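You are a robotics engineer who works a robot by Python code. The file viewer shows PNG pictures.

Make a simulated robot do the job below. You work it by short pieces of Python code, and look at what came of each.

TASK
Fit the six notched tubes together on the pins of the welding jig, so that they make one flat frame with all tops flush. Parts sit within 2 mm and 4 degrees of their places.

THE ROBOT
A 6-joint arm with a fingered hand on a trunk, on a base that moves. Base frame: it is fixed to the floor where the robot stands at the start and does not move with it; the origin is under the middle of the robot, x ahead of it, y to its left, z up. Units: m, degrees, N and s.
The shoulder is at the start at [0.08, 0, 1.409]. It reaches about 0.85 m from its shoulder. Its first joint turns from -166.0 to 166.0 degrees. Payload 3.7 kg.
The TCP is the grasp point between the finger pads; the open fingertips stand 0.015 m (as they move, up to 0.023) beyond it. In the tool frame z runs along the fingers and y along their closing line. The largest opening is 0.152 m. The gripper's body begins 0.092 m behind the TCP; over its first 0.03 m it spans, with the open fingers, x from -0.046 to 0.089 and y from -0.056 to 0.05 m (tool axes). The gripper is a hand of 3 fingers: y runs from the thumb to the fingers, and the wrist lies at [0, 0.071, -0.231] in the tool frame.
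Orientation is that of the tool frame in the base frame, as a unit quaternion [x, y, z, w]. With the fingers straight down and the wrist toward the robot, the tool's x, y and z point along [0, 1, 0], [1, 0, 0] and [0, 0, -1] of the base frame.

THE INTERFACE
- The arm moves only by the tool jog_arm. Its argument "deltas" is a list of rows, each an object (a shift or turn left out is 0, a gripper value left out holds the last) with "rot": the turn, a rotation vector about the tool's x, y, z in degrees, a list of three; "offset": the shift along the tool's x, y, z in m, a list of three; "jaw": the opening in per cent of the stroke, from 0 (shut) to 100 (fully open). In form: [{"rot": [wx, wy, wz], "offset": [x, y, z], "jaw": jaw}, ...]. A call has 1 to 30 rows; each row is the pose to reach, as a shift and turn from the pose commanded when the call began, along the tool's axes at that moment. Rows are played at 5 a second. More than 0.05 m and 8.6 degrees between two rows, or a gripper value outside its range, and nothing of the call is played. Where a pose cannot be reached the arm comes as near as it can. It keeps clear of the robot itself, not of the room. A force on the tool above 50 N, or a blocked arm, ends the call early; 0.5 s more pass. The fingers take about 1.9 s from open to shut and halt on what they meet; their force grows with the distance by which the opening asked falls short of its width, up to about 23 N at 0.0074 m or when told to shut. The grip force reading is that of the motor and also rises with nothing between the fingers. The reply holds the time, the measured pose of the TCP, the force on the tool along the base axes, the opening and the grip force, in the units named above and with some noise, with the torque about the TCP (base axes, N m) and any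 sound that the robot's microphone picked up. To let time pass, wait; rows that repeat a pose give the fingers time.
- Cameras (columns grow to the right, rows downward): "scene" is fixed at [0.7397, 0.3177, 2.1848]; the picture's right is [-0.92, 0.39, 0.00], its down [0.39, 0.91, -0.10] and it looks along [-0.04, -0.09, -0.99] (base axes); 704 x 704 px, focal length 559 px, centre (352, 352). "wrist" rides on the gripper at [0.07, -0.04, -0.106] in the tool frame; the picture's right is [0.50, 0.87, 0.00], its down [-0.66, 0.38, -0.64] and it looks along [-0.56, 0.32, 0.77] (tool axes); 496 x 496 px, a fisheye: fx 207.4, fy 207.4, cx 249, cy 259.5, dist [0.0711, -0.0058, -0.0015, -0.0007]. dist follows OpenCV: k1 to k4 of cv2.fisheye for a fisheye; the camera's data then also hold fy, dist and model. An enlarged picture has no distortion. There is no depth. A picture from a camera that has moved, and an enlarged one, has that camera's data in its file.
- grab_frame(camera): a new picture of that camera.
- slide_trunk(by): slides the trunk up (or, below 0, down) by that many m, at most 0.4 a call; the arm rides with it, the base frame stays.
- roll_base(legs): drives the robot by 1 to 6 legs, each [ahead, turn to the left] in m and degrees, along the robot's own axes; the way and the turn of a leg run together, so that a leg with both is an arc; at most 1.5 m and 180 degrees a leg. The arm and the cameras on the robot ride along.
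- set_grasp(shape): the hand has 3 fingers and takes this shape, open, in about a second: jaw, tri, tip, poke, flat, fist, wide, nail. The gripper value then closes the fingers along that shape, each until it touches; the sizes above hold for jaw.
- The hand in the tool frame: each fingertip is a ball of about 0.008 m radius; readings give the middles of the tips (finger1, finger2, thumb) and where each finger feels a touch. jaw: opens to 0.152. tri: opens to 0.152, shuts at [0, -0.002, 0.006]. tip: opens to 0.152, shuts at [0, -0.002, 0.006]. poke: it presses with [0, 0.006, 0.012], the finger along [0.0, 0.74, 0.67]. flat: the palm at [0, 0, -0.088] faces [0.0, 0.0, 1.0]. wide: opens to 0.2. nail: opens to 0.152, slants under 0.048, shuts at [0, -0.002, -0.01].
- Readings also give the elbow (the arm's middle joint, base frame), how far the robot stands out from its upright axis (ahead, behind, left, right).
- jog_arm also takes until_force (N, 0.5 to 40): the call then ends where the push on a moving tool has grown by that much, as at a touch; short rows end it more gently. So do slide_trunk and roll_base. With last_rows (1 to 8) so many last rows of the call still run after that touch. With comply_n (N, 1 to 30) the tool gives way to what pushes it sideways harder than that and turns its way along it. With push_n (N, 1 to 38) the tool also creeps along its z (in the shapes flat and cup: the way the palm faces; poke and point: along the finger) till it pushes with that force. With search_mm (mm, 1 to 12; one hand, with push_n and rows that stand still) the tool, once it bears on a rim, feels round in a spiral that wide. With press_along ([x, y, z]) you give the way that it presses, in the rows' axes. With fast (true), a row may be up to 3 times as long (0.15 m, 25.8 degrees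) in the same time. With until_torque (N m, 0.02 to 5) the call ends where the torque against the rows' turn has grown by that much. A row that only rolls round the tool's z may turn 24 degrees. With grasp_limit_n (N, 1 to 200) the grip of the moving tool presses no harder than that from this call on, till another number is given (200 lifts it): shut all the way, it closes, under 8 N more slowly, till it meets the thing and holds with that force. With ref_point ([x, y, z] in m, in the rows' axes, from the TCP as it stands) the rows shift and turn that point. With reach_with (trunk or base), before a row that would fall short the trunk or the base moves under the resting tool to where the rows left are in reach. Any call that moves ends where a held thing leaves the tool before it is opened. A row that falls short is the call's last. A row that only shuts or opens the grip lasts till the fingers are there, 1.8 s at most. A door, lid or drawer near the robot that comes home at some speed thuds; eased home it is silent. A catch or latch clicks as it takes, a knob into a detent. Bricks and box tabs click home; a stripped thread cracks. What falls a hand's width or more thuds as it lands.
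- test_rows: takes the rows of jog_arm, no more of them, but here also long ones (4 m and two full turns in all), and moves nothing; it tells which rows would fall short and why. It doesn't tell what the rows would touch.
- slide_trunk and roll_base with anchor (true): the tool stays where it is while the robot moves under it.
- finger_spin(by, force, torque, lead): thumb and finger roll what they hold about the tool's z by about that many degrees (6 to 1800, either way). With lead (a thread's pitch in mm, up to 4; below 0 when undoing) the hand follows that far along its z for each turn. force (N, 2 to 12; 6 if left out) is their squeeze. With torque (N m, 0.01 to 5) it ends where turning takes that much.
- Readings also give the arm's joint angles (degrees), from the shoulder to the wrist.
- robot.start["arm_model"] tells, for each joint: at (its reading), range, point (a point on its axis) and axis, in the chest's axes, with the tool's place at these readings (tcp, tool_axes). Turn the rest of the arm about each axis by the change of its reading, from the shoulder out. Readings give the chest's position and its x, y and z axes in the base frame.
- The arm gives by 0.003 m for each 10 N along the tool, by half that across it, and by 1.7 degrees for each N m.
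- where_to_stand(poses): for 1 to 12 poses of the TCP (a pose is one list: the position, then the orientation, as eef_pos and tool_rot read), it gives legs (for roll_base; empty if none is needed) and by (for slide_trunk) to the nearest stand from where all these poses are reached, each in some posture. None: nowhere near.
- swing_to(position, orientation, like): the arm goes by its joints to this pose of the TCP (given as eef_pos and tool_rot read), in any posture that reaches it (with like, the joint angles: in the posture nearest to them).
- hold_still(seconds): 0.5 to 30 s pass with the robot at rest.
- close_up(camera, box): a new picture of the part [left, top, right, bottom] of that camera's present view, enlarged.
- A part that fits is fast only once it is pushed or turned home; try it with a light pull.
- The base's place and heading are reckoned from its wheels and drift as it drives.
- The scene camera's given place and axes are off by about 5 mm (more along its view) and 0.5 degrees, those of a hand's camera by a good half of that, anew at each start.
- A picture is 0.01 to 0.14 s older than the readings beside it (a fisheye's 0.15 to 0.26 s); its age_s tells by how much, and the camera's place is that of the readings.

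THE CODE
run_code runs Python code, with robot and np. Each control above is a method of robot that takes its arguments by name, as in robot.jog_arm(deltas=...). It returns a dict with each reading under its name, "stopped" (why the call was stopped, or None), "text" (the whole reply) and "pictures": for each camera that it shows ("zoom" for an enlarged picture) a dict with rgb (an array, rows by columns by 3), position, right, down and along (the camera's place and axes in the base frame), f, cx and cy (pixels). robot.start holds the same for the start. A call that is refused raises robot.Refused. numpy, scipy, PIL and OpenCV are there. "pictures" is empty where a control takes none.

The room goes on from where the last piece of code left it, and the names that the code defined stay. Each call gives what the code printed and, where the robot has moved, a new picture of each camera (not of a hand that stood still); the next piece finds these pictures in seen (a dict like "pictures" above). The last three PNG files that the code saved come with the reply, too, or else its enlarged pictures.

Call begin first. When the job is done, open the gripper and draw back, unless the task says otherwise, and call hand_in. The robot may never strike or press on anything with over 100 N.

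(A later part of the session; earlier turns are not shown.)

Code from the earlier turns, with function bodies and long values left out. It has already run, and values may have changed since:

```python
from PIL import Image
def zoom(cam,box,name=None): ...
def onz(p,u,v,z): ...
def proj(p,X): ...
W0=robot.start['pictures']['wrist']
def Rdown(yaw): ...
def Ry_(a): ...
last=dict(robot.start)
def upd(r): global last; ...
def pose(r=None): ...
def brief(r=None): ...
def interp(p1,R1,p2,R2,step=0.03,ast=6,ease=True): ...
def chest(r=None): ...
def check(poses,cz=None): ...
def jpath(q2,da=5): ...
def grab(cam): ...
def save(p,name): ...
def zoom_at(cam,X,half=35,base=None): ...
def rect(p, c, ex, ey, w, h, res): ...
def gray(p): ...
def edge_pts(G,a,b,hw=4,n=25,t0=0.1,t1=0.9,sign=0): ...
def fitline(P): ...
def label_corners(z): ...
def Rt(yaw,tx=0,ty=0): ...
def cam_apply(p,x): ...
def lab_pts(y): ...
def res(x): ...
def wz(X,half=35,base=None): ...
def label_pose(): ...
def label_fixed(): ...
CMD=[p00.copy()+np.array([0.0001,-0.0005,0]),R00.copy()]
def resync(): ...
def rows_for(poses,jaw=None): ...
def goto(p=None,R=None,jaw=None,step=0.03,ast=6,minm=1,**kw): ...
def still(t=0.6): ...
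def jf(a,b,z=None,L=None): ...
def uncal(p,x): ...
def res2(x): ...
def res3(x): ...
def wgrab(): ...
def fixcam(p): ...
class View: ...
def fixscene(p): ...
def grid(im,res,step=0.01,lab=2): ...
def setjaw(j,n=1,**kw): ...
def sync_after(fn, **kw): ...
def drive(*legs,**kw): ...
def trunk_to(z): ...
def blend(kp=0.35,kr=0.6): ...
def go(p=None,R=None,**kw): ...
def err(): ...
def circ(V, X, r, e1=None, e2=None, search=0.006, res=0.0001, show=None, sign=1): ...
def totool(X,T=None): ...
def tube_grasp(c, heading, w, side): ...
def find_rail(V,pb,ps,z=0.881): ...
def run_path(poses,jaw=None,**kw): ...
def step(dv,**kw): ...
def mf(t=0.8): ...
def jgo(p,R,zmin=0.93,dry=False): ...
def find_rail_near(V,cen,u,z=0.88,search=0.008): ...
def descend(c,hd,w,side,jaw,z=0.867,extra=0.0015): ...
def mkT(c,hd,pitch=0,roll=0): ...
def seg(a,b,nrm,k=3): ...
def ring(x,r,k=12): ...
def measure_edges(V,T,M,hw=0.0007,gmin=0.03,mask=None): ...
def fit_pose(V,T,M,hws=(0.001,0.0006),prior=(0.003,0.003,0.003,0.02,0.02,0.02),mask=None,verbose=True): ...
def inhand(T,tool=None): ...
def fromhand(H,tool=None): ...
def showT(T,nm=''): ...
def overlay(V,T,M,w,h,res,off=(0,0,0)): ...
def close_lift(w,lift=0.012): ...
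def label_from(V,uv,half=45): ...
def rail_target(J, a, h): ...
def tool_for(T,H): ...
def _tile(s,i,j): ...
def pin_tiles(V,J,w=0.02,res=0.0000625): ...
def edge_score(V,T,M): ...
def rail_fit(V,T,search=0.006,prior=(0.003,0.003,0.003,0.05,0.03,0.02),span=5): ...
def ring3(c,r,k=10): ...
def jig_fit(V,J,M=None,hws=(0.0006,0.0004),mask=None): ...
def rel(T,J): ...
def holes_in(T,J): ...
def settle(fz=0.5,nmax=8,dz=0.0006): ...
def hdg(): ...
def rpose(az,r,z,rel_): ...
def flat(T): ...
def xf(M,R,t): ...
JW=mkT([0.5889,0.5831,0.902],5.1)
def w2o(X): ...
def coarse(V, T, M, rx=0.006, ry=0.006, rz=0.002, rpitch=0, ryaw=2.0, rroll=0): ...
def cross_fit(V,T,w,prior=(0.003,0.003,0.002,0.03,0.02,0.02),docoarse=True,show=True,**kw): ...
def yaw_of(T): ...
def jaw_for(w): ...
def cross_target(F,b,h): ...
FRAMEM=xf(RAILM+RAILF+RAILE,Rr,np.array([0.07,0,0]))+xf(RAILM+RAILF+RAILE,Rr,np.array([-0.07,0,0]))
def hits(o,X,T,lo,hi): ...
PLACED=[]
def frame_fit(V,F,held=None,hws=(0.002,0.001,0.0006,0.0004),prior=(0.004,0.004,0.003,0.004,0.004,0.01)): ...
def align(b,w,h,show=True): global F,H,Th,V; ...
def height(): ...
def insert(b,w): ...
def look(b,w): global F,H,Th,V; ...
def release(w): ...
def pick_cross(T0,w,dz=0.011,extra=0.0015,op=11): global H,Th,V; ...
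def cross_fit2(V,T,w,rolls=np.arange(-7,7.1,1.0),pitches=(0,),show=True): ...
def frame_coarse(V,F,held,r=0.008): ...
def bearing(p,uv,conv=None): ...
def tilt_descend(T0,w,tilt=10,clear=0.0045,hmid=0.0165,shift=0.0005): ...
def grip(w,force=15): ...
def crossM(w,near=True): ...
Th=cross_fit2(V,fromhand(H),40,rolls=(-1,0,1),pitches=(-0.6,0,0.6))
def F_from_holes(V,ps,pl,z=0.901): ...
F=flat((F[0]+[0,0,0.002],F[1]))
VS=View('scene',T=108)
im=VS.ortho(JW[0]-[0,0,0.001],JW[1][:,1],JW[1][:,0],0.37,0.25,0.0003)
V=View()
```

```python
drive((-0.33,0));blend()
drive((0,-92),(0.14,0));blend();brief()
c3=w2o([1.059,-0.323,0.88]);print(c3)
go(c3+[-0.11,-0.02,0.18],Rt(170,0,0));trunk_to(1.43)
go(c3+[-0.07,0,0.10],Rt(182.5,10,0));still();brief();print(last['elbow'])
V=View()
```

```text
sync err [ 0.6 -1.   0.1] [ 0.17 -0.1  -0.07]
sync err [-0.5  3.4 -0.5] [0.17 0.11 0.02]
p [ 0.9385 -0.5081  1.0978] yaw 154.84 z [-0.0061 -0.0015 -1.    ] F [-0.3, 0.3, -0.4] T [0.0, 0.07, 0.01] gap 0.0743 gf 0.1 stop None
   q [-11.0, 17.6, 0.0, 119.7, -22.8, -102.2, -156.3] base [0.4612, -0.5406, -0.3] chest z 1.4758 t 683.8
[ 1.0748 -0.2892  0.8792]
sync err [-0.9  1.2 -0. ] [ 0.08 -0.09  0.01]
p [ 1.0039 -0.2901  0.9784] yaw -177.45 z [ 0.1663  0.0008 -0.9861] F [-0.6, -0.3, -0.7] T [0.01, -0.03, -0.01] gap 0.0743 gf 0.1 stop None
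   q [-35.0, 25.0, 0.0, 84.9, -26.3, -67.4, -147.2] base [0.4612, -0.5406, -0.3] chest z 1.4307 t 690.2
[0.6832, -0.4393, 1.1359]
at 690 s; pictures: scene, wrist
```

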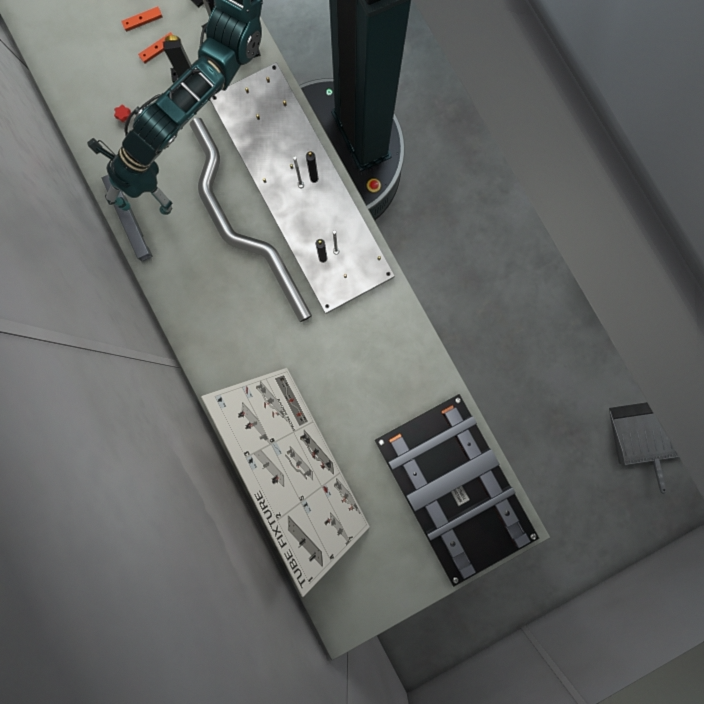

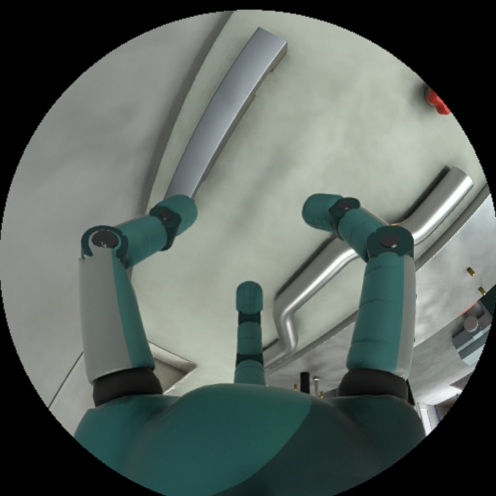

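```python
a=onz(V.p,259,28,0.88);b=onz(V.p,286,41,0.88);e=(onz(V.p,166,196,0.88)+onz(V.p,191,194,0.88))/2
u3=(e-(a+b)/2);u3/=np.linalg.norm(u3);hd3=np.degrees(np.arctan2(u3[1],u3[0]));c3=(a+b)/2+u3*0.11;print(a,b,c3,hd3)
print('edge',onz(V.p,234,15,0.85),onz(V.p,146,200,0.85))
setjaw(40,2)
R=Rt(hd3+90,10,0)
for cz in (1.43,1.40,1.37): print(cz,check([(np.r_[(c3+Rdown(hd3+90)[:,1]*0.012)[:2],z],R) for z in (0.93,0.87)],cz))
trunk_to(1.41)
go(np.r_[(c3+Rdown(hd3+90)[:,1]*0.022)[:2],0.93],R,step=0.012,until_force=4);still();brief();print(last['elbow'])
V=View()
def top_model(w):
    h=w/2;M=seg((-108,h-0.05,-1.6),(108,h-0.05,-1.6),(0,1,0),16)+seg((-108,-h+0.05,-1.6),(108,-h+0.05,-1.6),(0,1,0),16)
    for sg in (-1,1): M+=seg((sg*110,-h+2.5,0),(sg*110,h-2.5,0),(1,0,0),5)
    return M
M=top_model(30);T0=fit_pose(V,coarse(V,mkT(c3,hd3),M),M,hws=(0.0008,0.0006),prior=(0.003,0.003,0.002,0.003,0.003,0.02));showT(T0,'c3')
Image.fromarray(overlay(V,T0,M,0.25,0.06,0.0002)).save('fit.png')
im1=V.ortho(T0[0]+[0,0,-0.03]+T0[1]@[0,-0.03,0],T0[1][:,0],-T0[1][:,1],0.30,0.12,0.00025)
Image.fromarray(grid(im1,0.00025)).save('z1.png')
```

```text
[ 1.0997 -0.427   0.88  ] [ 1.0731 -0.4284  0.88  ] [ 1.0861 -0.3177  0.88  ] 90.1629861322539
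edge [ 1.1409 -0.4387  0.85  ] [ 1.1341 -0.1919  0.85  ]
1.43 [28, 14]
1.4 [25, 26]
1.37 [22, 28]
sync err [-1.9 -0.5 -1.8] [-0.15  0.16 -0.1 ]
p [ 1.063  -0.3189  0.9276] yaw -179.97 z [ 0.1748 -0.0056 -0.9846] F [-0.3, 0.4, 0.4] T [-0.04, 0.0, -0.03] gap 0.0603 gf 0.1 stop None
   q [-28.7, 31.2, 0.0, 67.5, -26.4, -55.4, -145.2] base [0.4612, -0.5406, -0.3] chest z 1.4113 t 696.0
[0.7205, -0.4423, 1.1383]
fit n 38 inl 34 med 0.013 d [-0.05  0.29 -0.03] [-0.01 -0.02 -0.32]
c3 [1085.41 -318.91  880.77] [90.24 -0.02 -0.01]
at 696 s; pictures: scene, wrist, fit.png, z1.png
```

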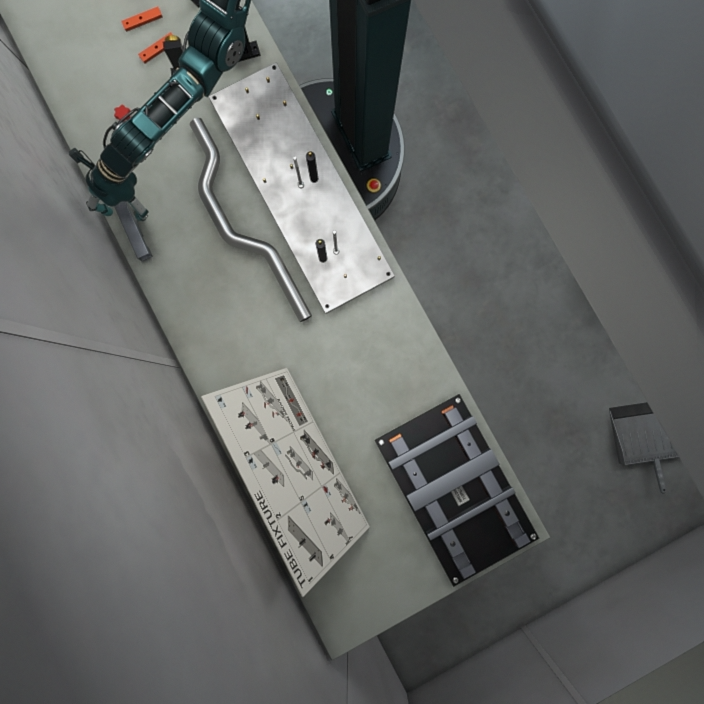

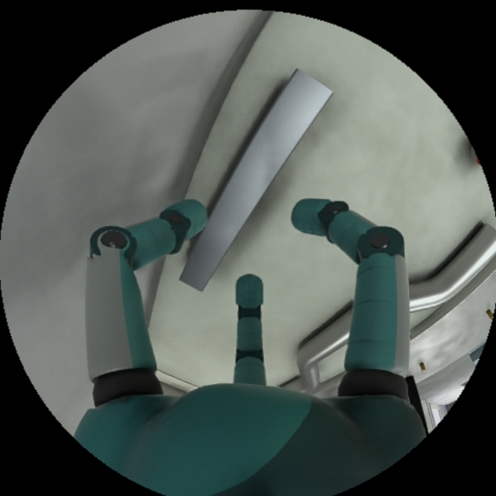

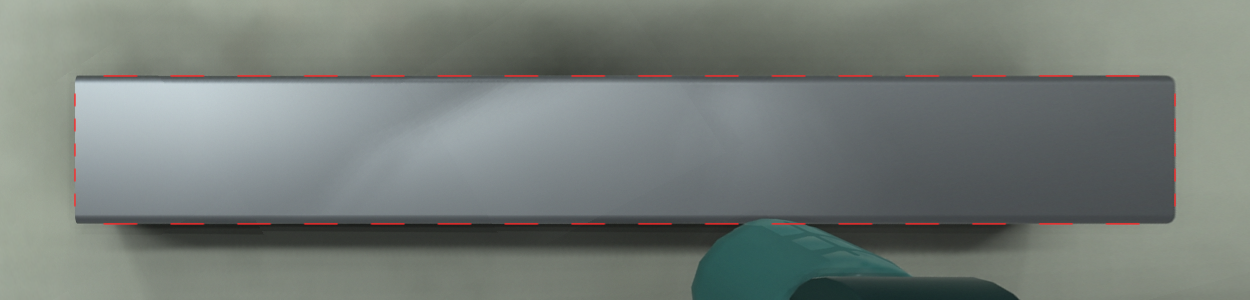

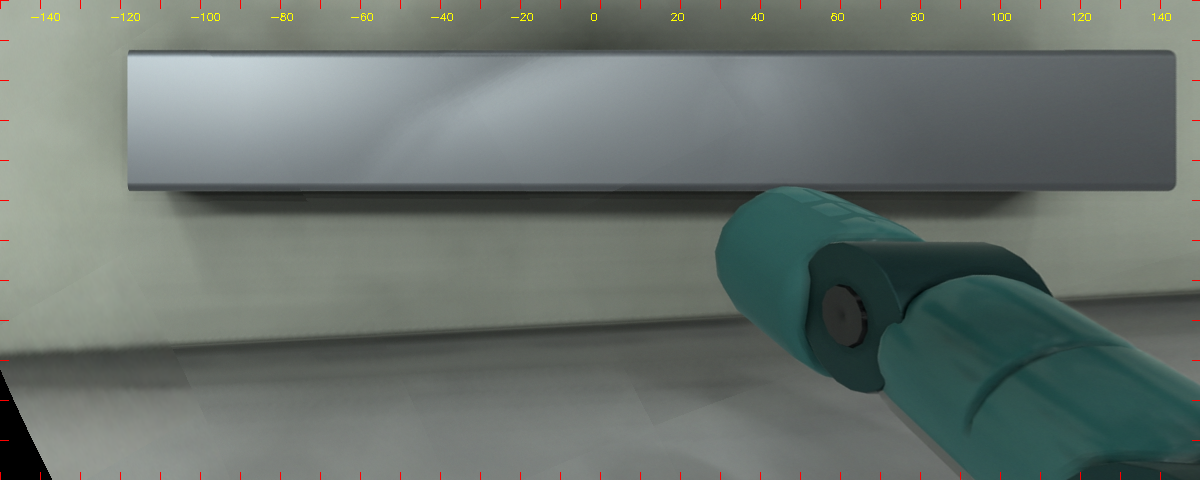

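```python
tilt_descend(flat(T0),30,tilt=12,hmid=0.0165);print(last['elbow'])
```

```text
38.797133962786496 [-0.05  0.   -0.06] None
F [-0.05  0.08  1.47] touch [[0.0303, 0.0227, 0.0161], [-0.0301, 0.0223, 0.0163], None] [0. 0. 0.]
[0.7274, -0.4408, 1.1429]
at 702 s; pictures: scene, wrist
```

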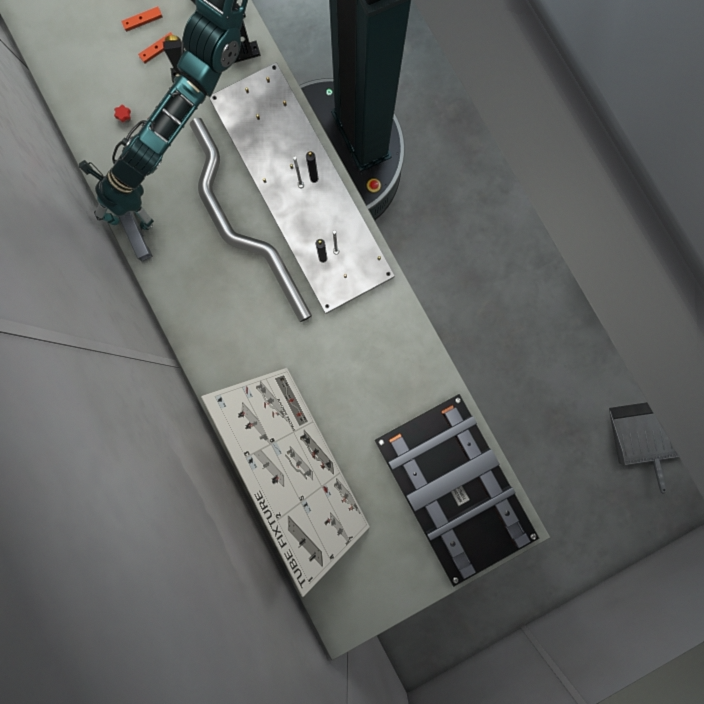

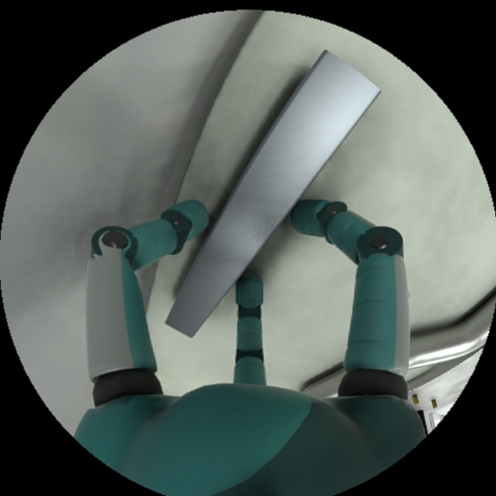

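```python
step([0,0,0.0015]);print(mf(),last.get('touch'))
z0=CMD[0][2]
grip(30)
goto(CMD[0]+[0,0,0.011],step=0.003);f,t=mf();print(f,last['grasp_force'],last['fingertips'],last.get('touch'))
if f[2]<-2.2:
    goto(CMD[0]+T0[1][:,1]*0.09+T0[1][:,0]*0.02,step=0.012,until_force=5);print(mf())
    goto(np.r_[CMD[0][:2],z0-0.003],step=0.002,until_force=3);print(mf())
    settle(fz=-1.0)
```

```text
(array([-0.05,  0.  , -0.13]), array([ 0.04, -0.01, -0.01])) None
3 0.0507 0.0
-0.5 0.0469 4.6
-3.5 0.0433 10.8
-6 0.0404 15.4
[-0.19  0.16 -3.29] 8.9 [[0.0149, 0.0095, 0.0016], [-0.0151, 0.0081, 0.0029], [-0.0006, -0.0329, 0.0069]] [[0.0148, 0.0028, 0.0075], [-0.0143, 0.0034, 0.0088], [0.0005, -0.0281, 0.0055]]
(array([ 0.05, -0.16, -3.52]), array([0.04, 0.04, 0.05]))
STOPPED stopped in row 8: the force on the tool changed by as much as was asked; the commanded pose now lies on the ro
(array([ 0.04, -0.06, -2.04]), array([-0.05,  0.06,  0.  ]))
  z 0.8732 [-0.15  0.   -2.45] [-0.02  0.05  0.  ]
  z 0.8726 [-0.46  0.29 -1.93] [0.01 0.04 0.  ]
  z 0.8720 [-0.56 -0.72 -0.36] [0.   0.06 0.01]
at 722 s; pictures: scene, wrist
```

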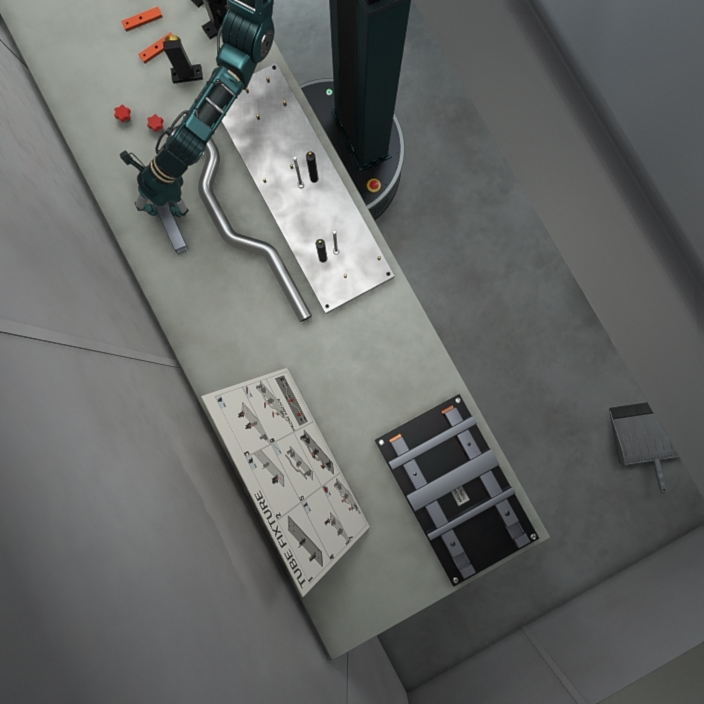

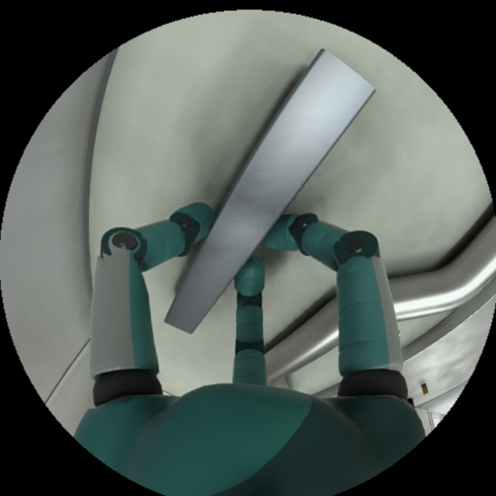

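```python
c3n=T0[0]+T0[1][:,1]*0.087+T0[1][:,0]*0.02;h3=yaw_of(T0)
release(30)
pg,Rg=tube_grasp(c3n,h3,0.03,1)
go(np.r_[pg[:2],0.935],Rg,step=0.01,ast=3);still()
V=View();T0=cross_fit(V,mkT(c3n,h3),30,prior=(0.003,0.003,0.002,0.005,0.005,0.02));showT(T0,'c3')
if pick_cross(T0,30,extra=0.0025):
    Th=cross_fit2(V,Th,30,rolls=(-3,-1.5,0,1.5,3),pitches=(-0.6,0,0.6));H=inhand(Th);showT(H,'in tool')
```

```text
touch None [0.25, 0.05, 0.16]
fit n 54 inl 54 med 0.019 d [0.15 0.15 0.3 ] [-0.28  0.1  -0.05]
c3 [ 993.01 -298.85  879.47] [89.99  0.1  -0.28]
read-cmd [ 0.8 -0.2 -0.7] [-0.08 -0.08 -0.15]
F [ 0.17 -0.03 -0.18] touch None None
fit n 50 inl 49 med 0.017 d [-0.01  0.18 -0.09] [-0.17 -0.13  0.05]
now [ 992.43 -299.9   879.97] [90.24 -0.03 -0.45]
in tool [  1.06  -9.58 -11.5 ] [179.75   0.03 179.55]
2.5 0.0482 0.0
-1 0.042 1.2
-3.5 0.0424 7.9
-6 0.0405 14.5
-8.5 0.0401 22.9
(array([ 0.17, -0.07, -3.53]), array([0.  , 0.04, 0.02])) 23.1 [[0.0171, 0.01, 0.0032], [-0.0174, 0.0104, 0.0025], [-0.0003, -0.0299, 0.0065]]
fit n 43 inl 43 med 0.022 d [-0.12 -0.36 -0.04] [ 1.65 -0.02 -0.07]
in tool [  1.02 -10.94 -12.07] [-179.98    0.05 -178.8 ]
score 7.65 (-3, 0.6)
fit n 43 inl 43 med 0.023 d [ 0.   -0.01  0.01] [ 0.01 -0.   -0.  ]
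in tool [  1.02 -10.94 -12.07] [-179.98    0.05 -178.79]
at 744 s; pictures: scene, wrist, fit.png
```

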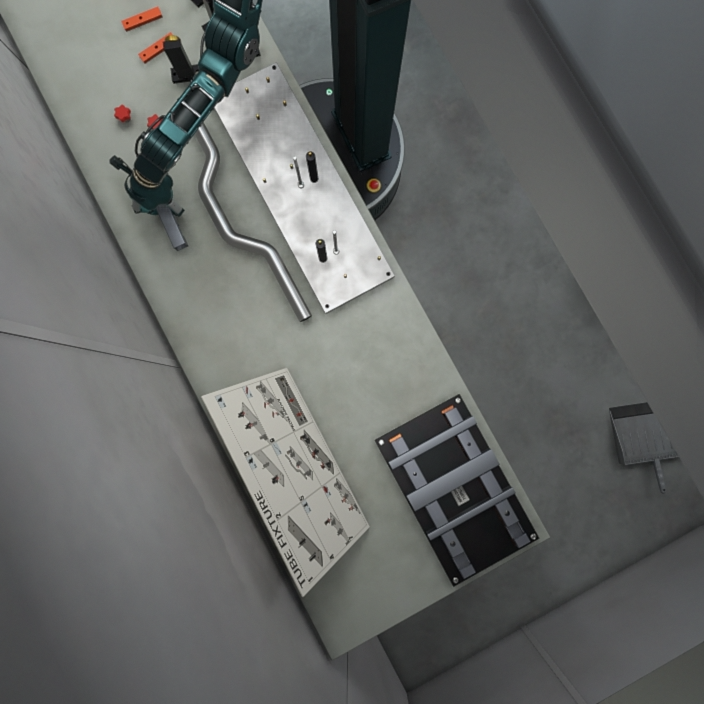

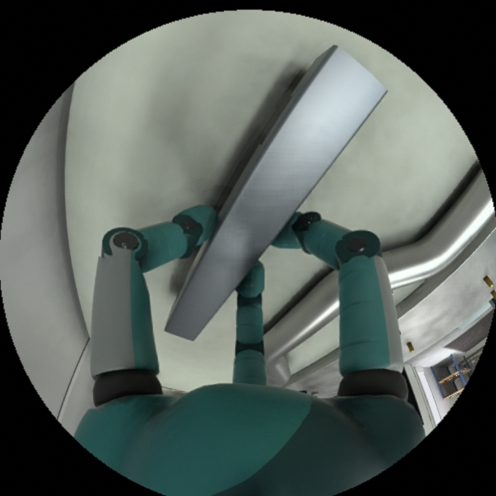

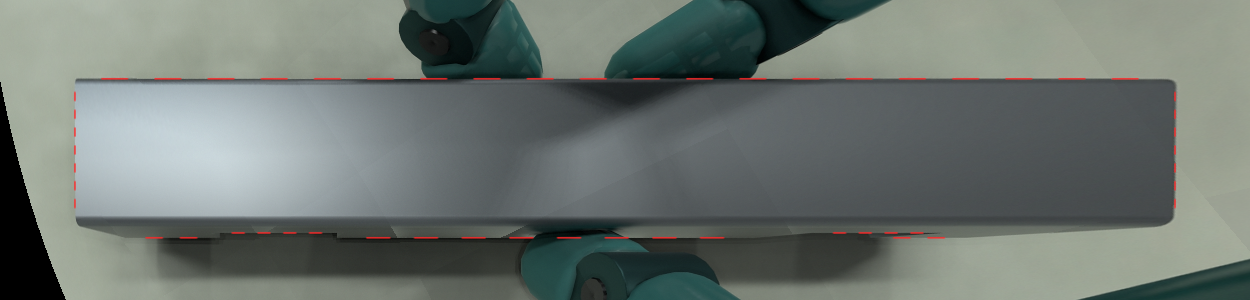

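```python
go(CMD[0]+[-0.01,-0.01,0.10],step=0.02);trunk_to(1.476)
go([0.93,-0.42,1.075],Rdown(152),step=0.02,ast=3)
drive((-0.145,0));blend()
upd(robot.roll_base(legs=[[0,91]],anchor=True));brief();err();resync()
go([0.72,-0.50,1.075],Rdown(130),step=0.02,ast=3);still()
V=View()
im=V.ortho([0.55,-0.2,0.85],np.array([1.,0,0]),np.array([0,-1.,0]),0.4,1.2,0.001)
Image.fromarray(grid(im,0.001,0.05,2)).save('z1.png')
```

```text
sync err [-1.  -1.4  0.9] [-0.12 -0.04 -0.06]
sync err [-0.3 -0.5  2.8] [ 0.05 -0.06 -0.11]
p [ 0.7766 -0.3958  1.0756] yaw 155.09 z [ 0.0023  0.0038 -1.    ] F [-0.5, -0.5, -3.8] T [0.04, 0.06, -0.02] gap 0.0405 gf 23.2 stop None
   q [80.7, 25.7, 0.0, 99.7, -23.2, -91.6, -149.8] base [0.3104, -0.5408, 93.8] chest z 1.4748 t 767.1
read-cmd [-6.8 24.1  0. ] [0.11 0.03 3.2 ]
at 771 s; pictures: scene, wrist, z1.png
```

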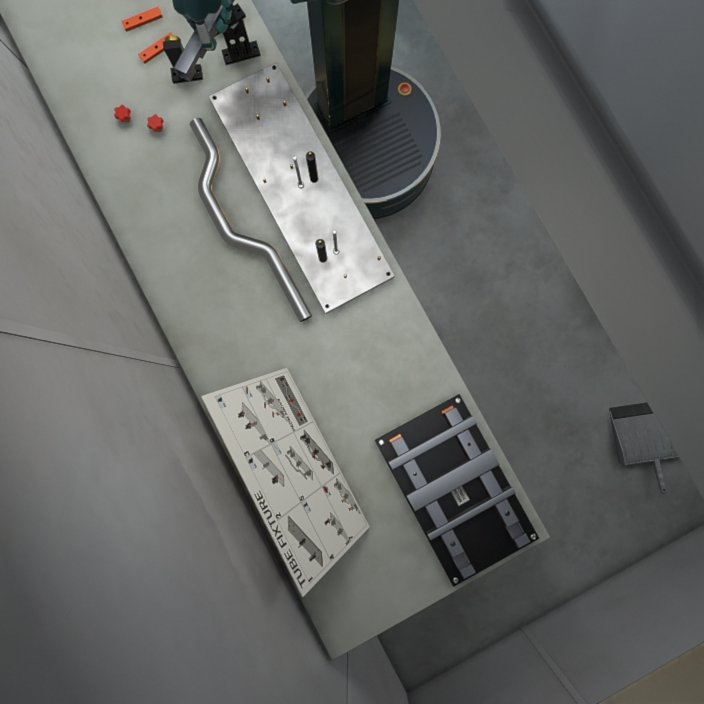

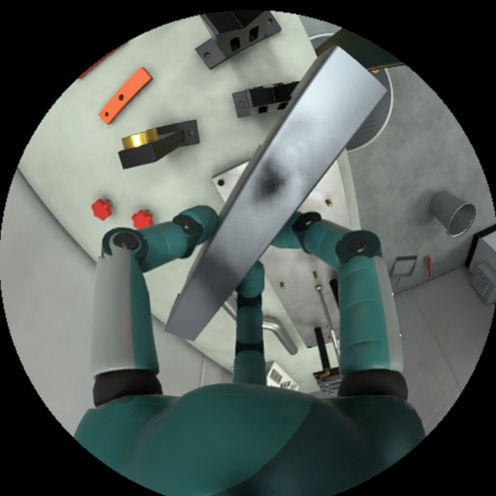

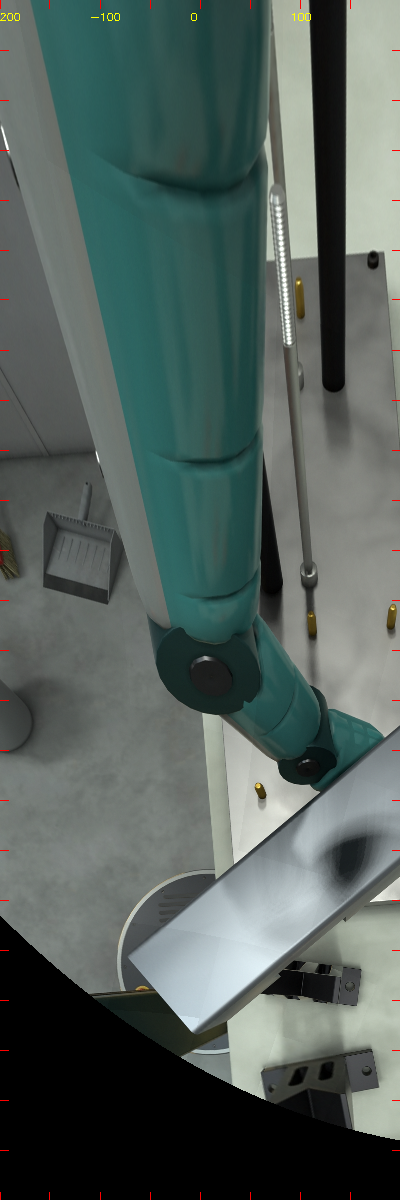

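```python
drive((0,0.8),(0.72,0));blend();brief()
go(CMD[0]+[-0.04,0.0,-0.06],Rdown(118),step=0.02,ast=3);still()
V=View()
im=V.ortho([0.55,0.35,0.85],np.array([1.,0,0]),np.array([0,-1.,0]),0.5,0.9,0.001)
Image.fromarray(grid(im,0.001,0.05,2)).save('z1.png');print(CMD[0])
```

```text
sync err [ 0.9  0.6 -0.7] [-0.07  0.09  0.16]
p [0.6711 0.2216 1.0749] yaw 130.24 z [-0.0012 -0.0026 -1.    ] F [0.6, 0.3, -2.3] T [0.01, 0.0, 0.01] gap 0.0405 gf 23.6 stop None
   q [91.4, 18.8, 0.0, 111.4, -31.2, -101.1, -142.1] base [0.2658, 0.1814, 93.8] chest z 1.4753 t 775.4
[0.6298 0.221  1.0155]
at 779 s; pictures: scene, wrist, z1.png
```

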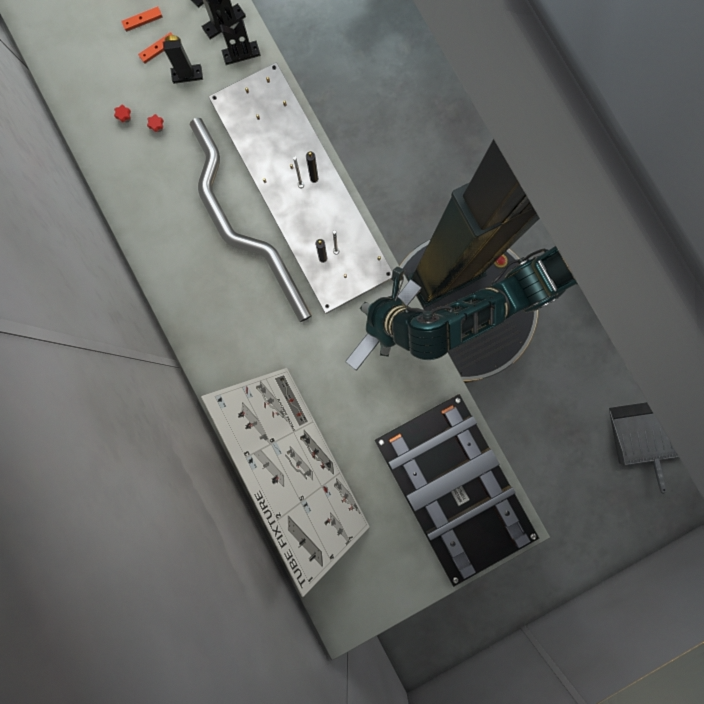

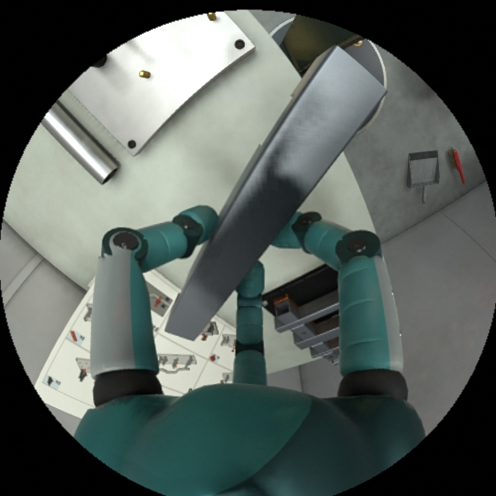

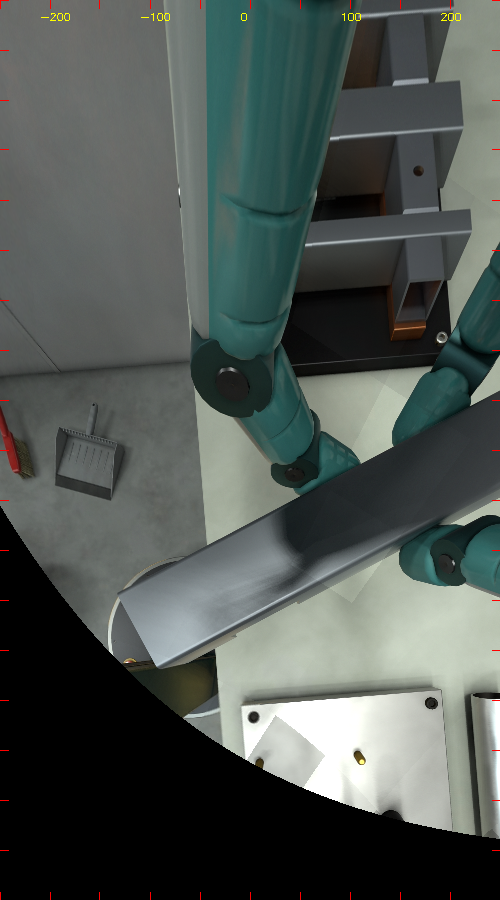

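```python
hA=onz(V.p,*proj(V.p,[0.719,0.629,0.85])[0],0.901)
F=mkT(hA,4.1);F=(F[0]+F[1]@[-0.07,0.083,0],F[1]);showT(F)
drive((0,1.0),(0.52,0));blend();brief()
go(*tool_for(cross_target(F,0.135,0.055),H),step=0.015,ast=3);still(1);brief()
V=View()
```

```text
[618.39 616.7  901.  ] [4.1 0.  0. ]
sync err [-1.1  0.5  0.2] [ 0.15 -0.29 -0.  ]
p [0.5882 0.7489 1.0152] yaw 118.96 z [ 0.0019  0.0005 -1.    ] F [0.4, -0.7, -2.8] T [0.03, 0.01, -0.02] gap 0.0405 gf 22.9 stop None
   q [89.9, 10.0, 0.0, 110.3, -36.6, -99.1, -127.0] base [0.2243, 0.7044, 95.0] chest z 1.4748 t 782.9
p [0.6081 0.764  0.9448] yaw 94.36 z [-0.0011 -0.0241 -0.9997] F [-0.5, 0.4, -3.3] T [0.04, 0.01, 0.0] gap 0.0405 gf 23.0 stop None
   q [86.4, 15.8, 0.0, 85.8, -42.3, -101.4, -94.9] base [0.2243, 0.7044, 95.0] chest z 1.4748 t 786.8
at 787 s; pictures: scene, wrist
```

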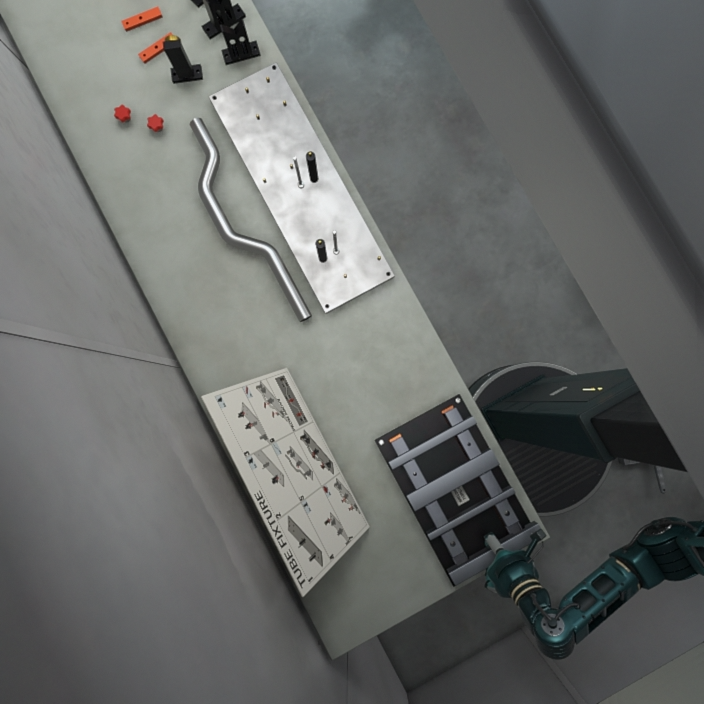

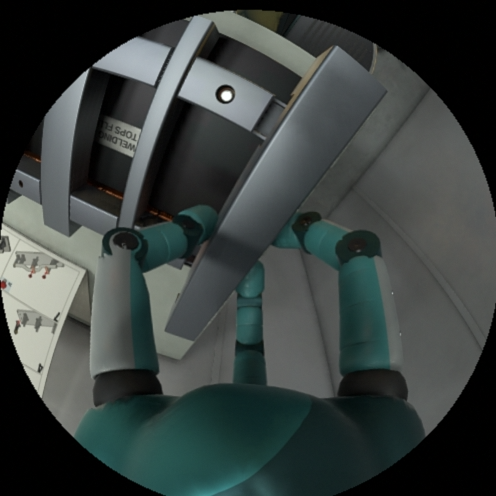

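```python
Th=cross_fit2(V,fromhand(H),30,rolls=(-1,0,1),pitches=(-0.6,0,0.6));H=inhand(Th);showT(H,'in tool')
sh=[];a,_=circ(V,onz(V.p,225,95,0.901),0.0063,show=sh,search=0.003);b,_=circ(V,onz(V.p,21,183,0.901),0.0043,show=sh,search=0.004)
Image.fromarray(np.concatenate(sh,1)).save('holes.png')
o=V.p['position'];k=np.hypot(0.14,0.175)/np.linalg.norm(a-b);a=o+(a-o)*k;b=o+(b-o)*k
hd_=np.degrees(np.arctan2(*(b-a)[1::-1])-np.arctan2(-0.175,0.14));F0=mkT(a,hd_);F0=(a+F0[1]@[0.07,-0.092,0],F0[1]);showT(F0,'F0');print(k)
F,M=frame_fit(V,F0,(Th,30),hws=(0.0015,0.001,0.0006,0.0004));showT(F,'F');showT(rel(Th,F),'tube in F')
Image.fromarray(overlay(V,F,M,0.24,0.30,0.0003,(0,0.04,0))).save('z1.png')
```

```text
score 7.27 (1, 0.6)
fit n 42 inl 42 med 0.022 d [-0.01  0.   -0.  ] [-0. -0. -0.]
in tool [  1.04 -10.65 -11.94] [ 179.99    0.18 -179.28]
F0 [619.51 613.29 900.5 ] [4.57 0.   0.  ]
1.0033756286101294
fit n 37 inl 27 med 0.031 d [-0.02 -0.11 -0.23] [ 0.65 -0.68 -0.04]
F [619.49 613.18 900.27] [ 4.53 -0.68  0.65]
tube in F [  0.51 140.27  54.43] [-0.26  0.61 -1.24]
at 787 s; pictures: fit.png, holes.png, z1.png
```

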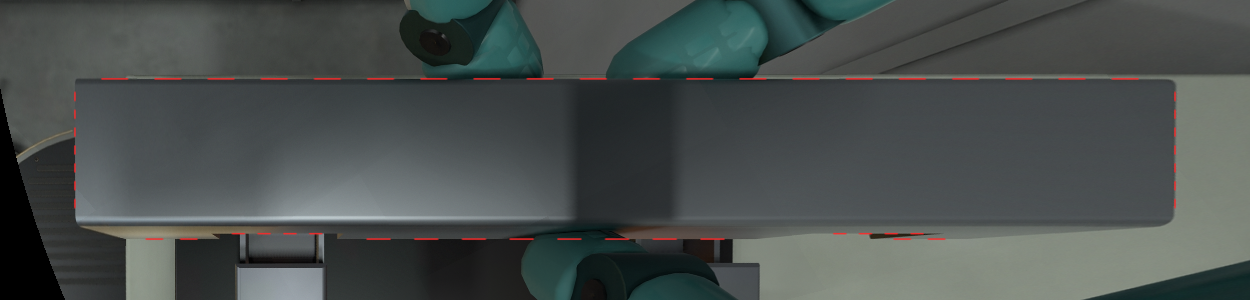

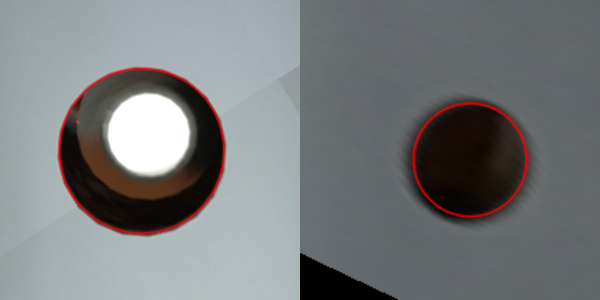

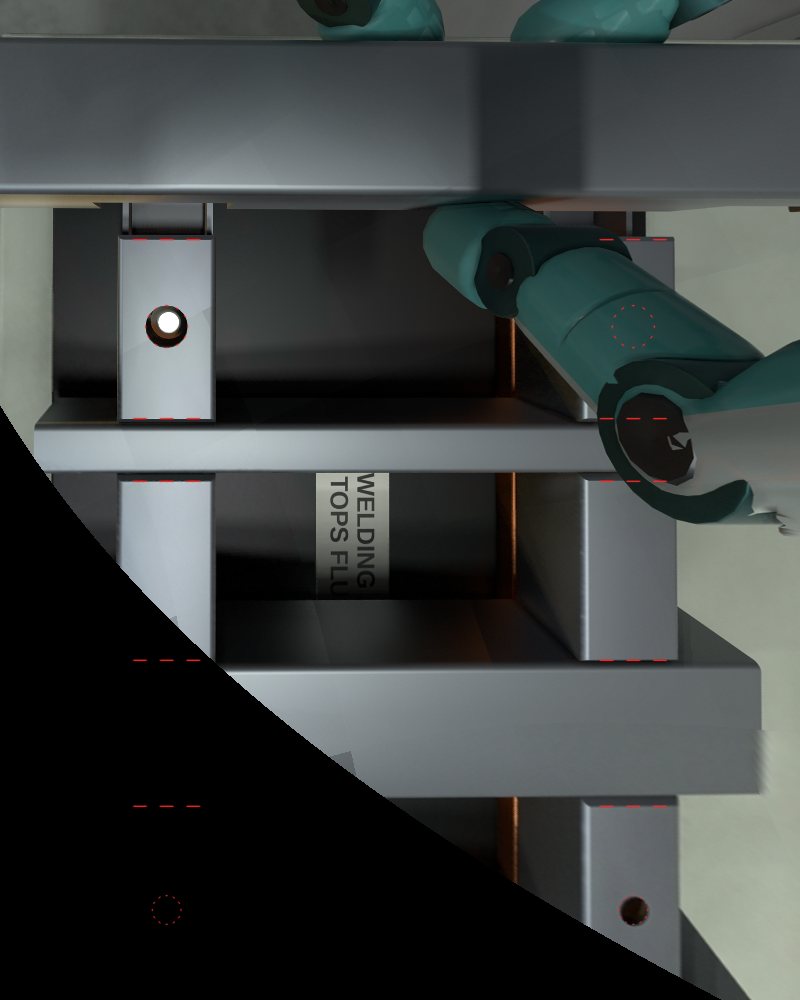

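```python
ed_=[-170,-150.4,-119.6,-62.9,-47.1,9.6,50.4,114.6,135.4,170]
LONG=[]
for k in range(0,10,2):
    n_=max(1,int((ed_[k+1]-ed_[k])/14))
    LONG+=seg((84.8,-ed_[k+1]+3,-1.2),(84.8,-ed_[k]-3,-1.2),(1,0,0),n_)
    for x_ in (-84.95,-55.05): LONG+=seg((x_,-ed_[k+1]+3,-1.65),(x_,-ed_[k]-3,-1.65),(1,0,0),n_)
FRAMEM=FRAMEM+LONG
def frame_fit(V,F,held=None,hws=(0.002,0.001,0.0006,0.0004),prior=(0.004,0.004,0.003,0.002,0.002,0.01)):
    o=V.p['position'];boxes=[]
    if held: boxes.append((held[0],[-0.112,-held[1]/2000-0.002,-0.031],[0.112,held[1]/2000+0.002,0.001]))
    for b_,w_ in PLACED: boxes.append((F,[-0.111,b_-w_/2000-0.0005,-0.03],[0.111,b_+w_/2000+0.0005,0.0]))
    for a_ in (-0.07,0.07):
        for k in range(0,10,2): boxes.append((F,[a_-0.0146,-ed_[k+1]/1000,-0.015],[a_+0.0146,-ed_[k]/1000,-0.0018]))
        boxes.append((F,[a_-0.0148,-0.17,-0.03],[a_+0.0148,0.17,-0.0165]))
    M=[m for m in FRAMEM if not any(hits(o,F[1]@(m[0]+t*m[1])+F[0],*bx) for bx in boxes for t in (-.45,.45)) and np.hypot(*(proj(V.p,F[1]@m[0]+F[0])[0]-[249,259.5]))<225]
    return fit_pose(V,F,M,hws=hws,prior=prior),M
F=flat(F0)
F1,M=frame_fit(V,F,(Th,30),hws=(0.0015,0.001,0.0006,0.0004));showT(F1,'F here')
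goto(*tool_for(cross_target(F,0.185,0.05),H),step=0.008,ast=1);still()
V=View();Th=fromhand(H)
F,M=frame_fit(V,flat(F1),(Th,30));showT(F,'F')
Image.fromarray(overlay(V,F,M,0.24,0.22,0.00025,(0,0.10,0))).save('z1.png')
```

```text
fit n 43 inl 31 med 0.042 d [-0.06 -0.13 -0.28] [ 0.36 -0.46 -0.05]
F here [619.46 613.15 900.23] [ 4.52 -0.46  0.36]
fit n 48 inl 37 med 0.061 d [0.45 0.87 0.95] [ 0.35 -0.17  0.32]
F [619.84 614.05 901.18] [ 4.85 -0.18  0.35]
at 790 s; pictures: scene, wrist, z1.png
```

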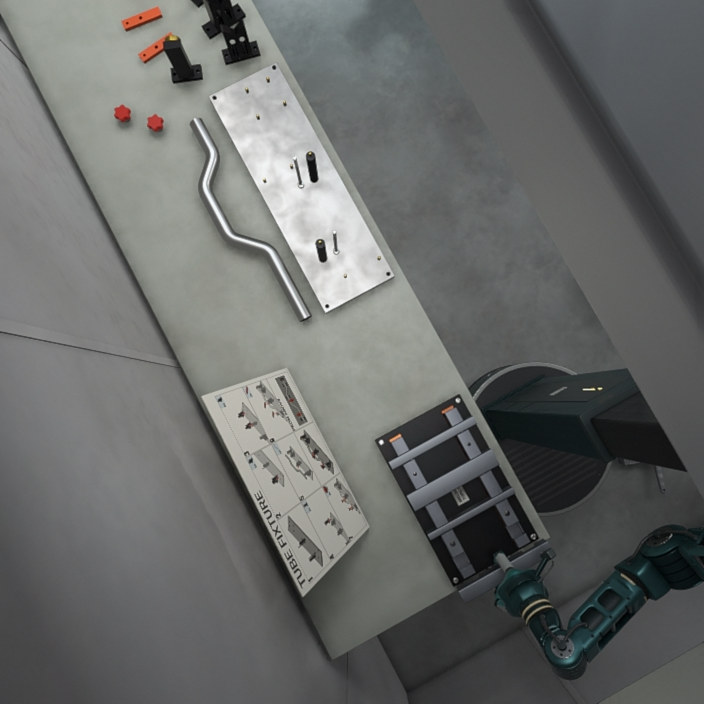

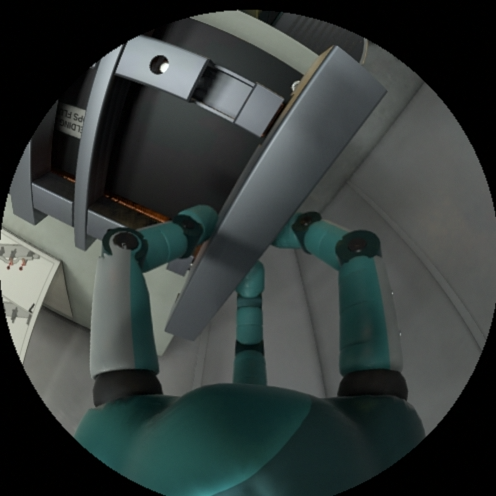

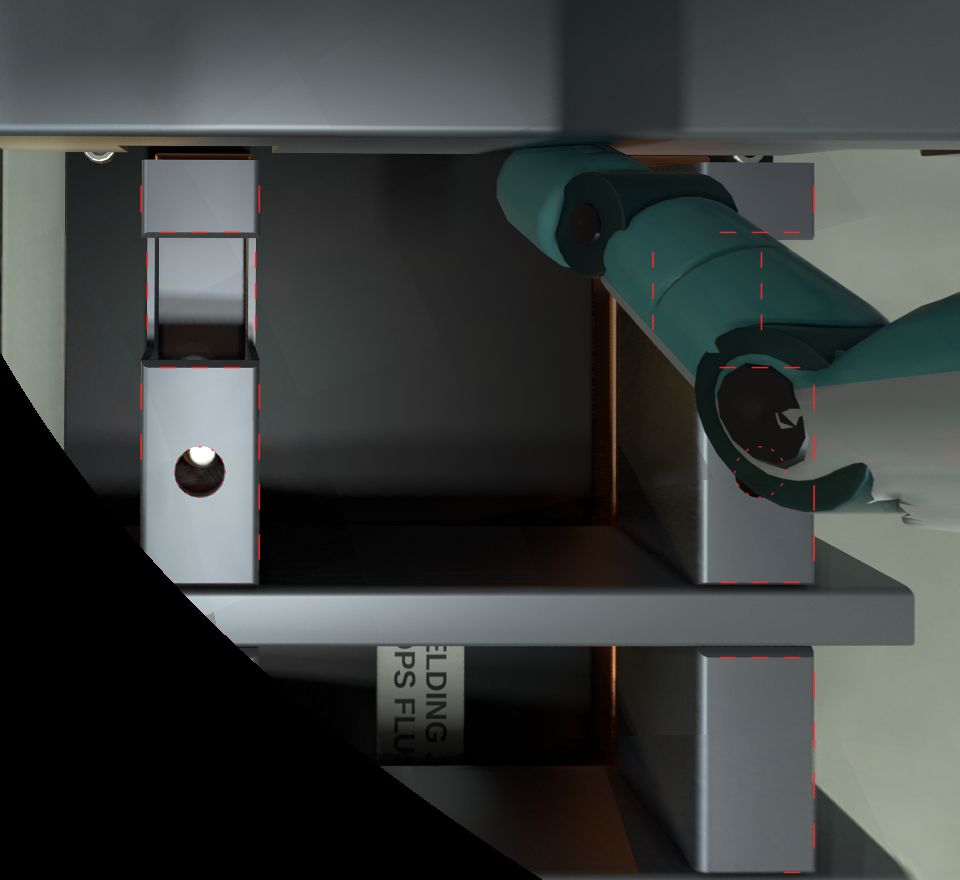

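```python
F=mkT([0.6086,0.7480,0.9007],4.55);F=(F[0]-F[1]@[0,0.135,0],F[1]);Fm=F
goto(*tool_for(cross_target(F,0.135,0.045),H),step=0.008,ast=1)
align(0.135,30,0.020)
showT(Fm,'Fm');showT(rel(Th,Fm),'tube in Fm')
Image.fromarray(np.concatenate([overlay(V,F,FRAMEM,0.06,0.03,0.0001,(x_,0.118,0)) for x_ in (-0.07,0.07)],1)).save('z2.png')
```

```text
fit n 42 inl 42 med 0.018 d [ 0.12 -0.    0.08] [-0.03  0.07  0.02]
fit n 45 inl 38 med 0.024 d [-0.48 -0.04 -0.09] [ 0.05 -0.    0.01]
in tool [  0.92 -10.65 -12.02] [ 179.97    0.11 -179.31]
F [618.83 613.35 900.61] [ 4.56 -0.    0.05]
tube in F [  0.63 135.06  20.04] [ 0.01  0.07 -0.09]
force [ 0.28 -0.2  -3.43]
Fm [619.31 613.43 900.7 ] [4.55 0.   0.  ]
tube in Fm [  0.12 135.    20.08] [ 0.02  0.07 -0.03]
at 795 s; pictures: scene, wrist, fit.png, z1.png, z2.png
```

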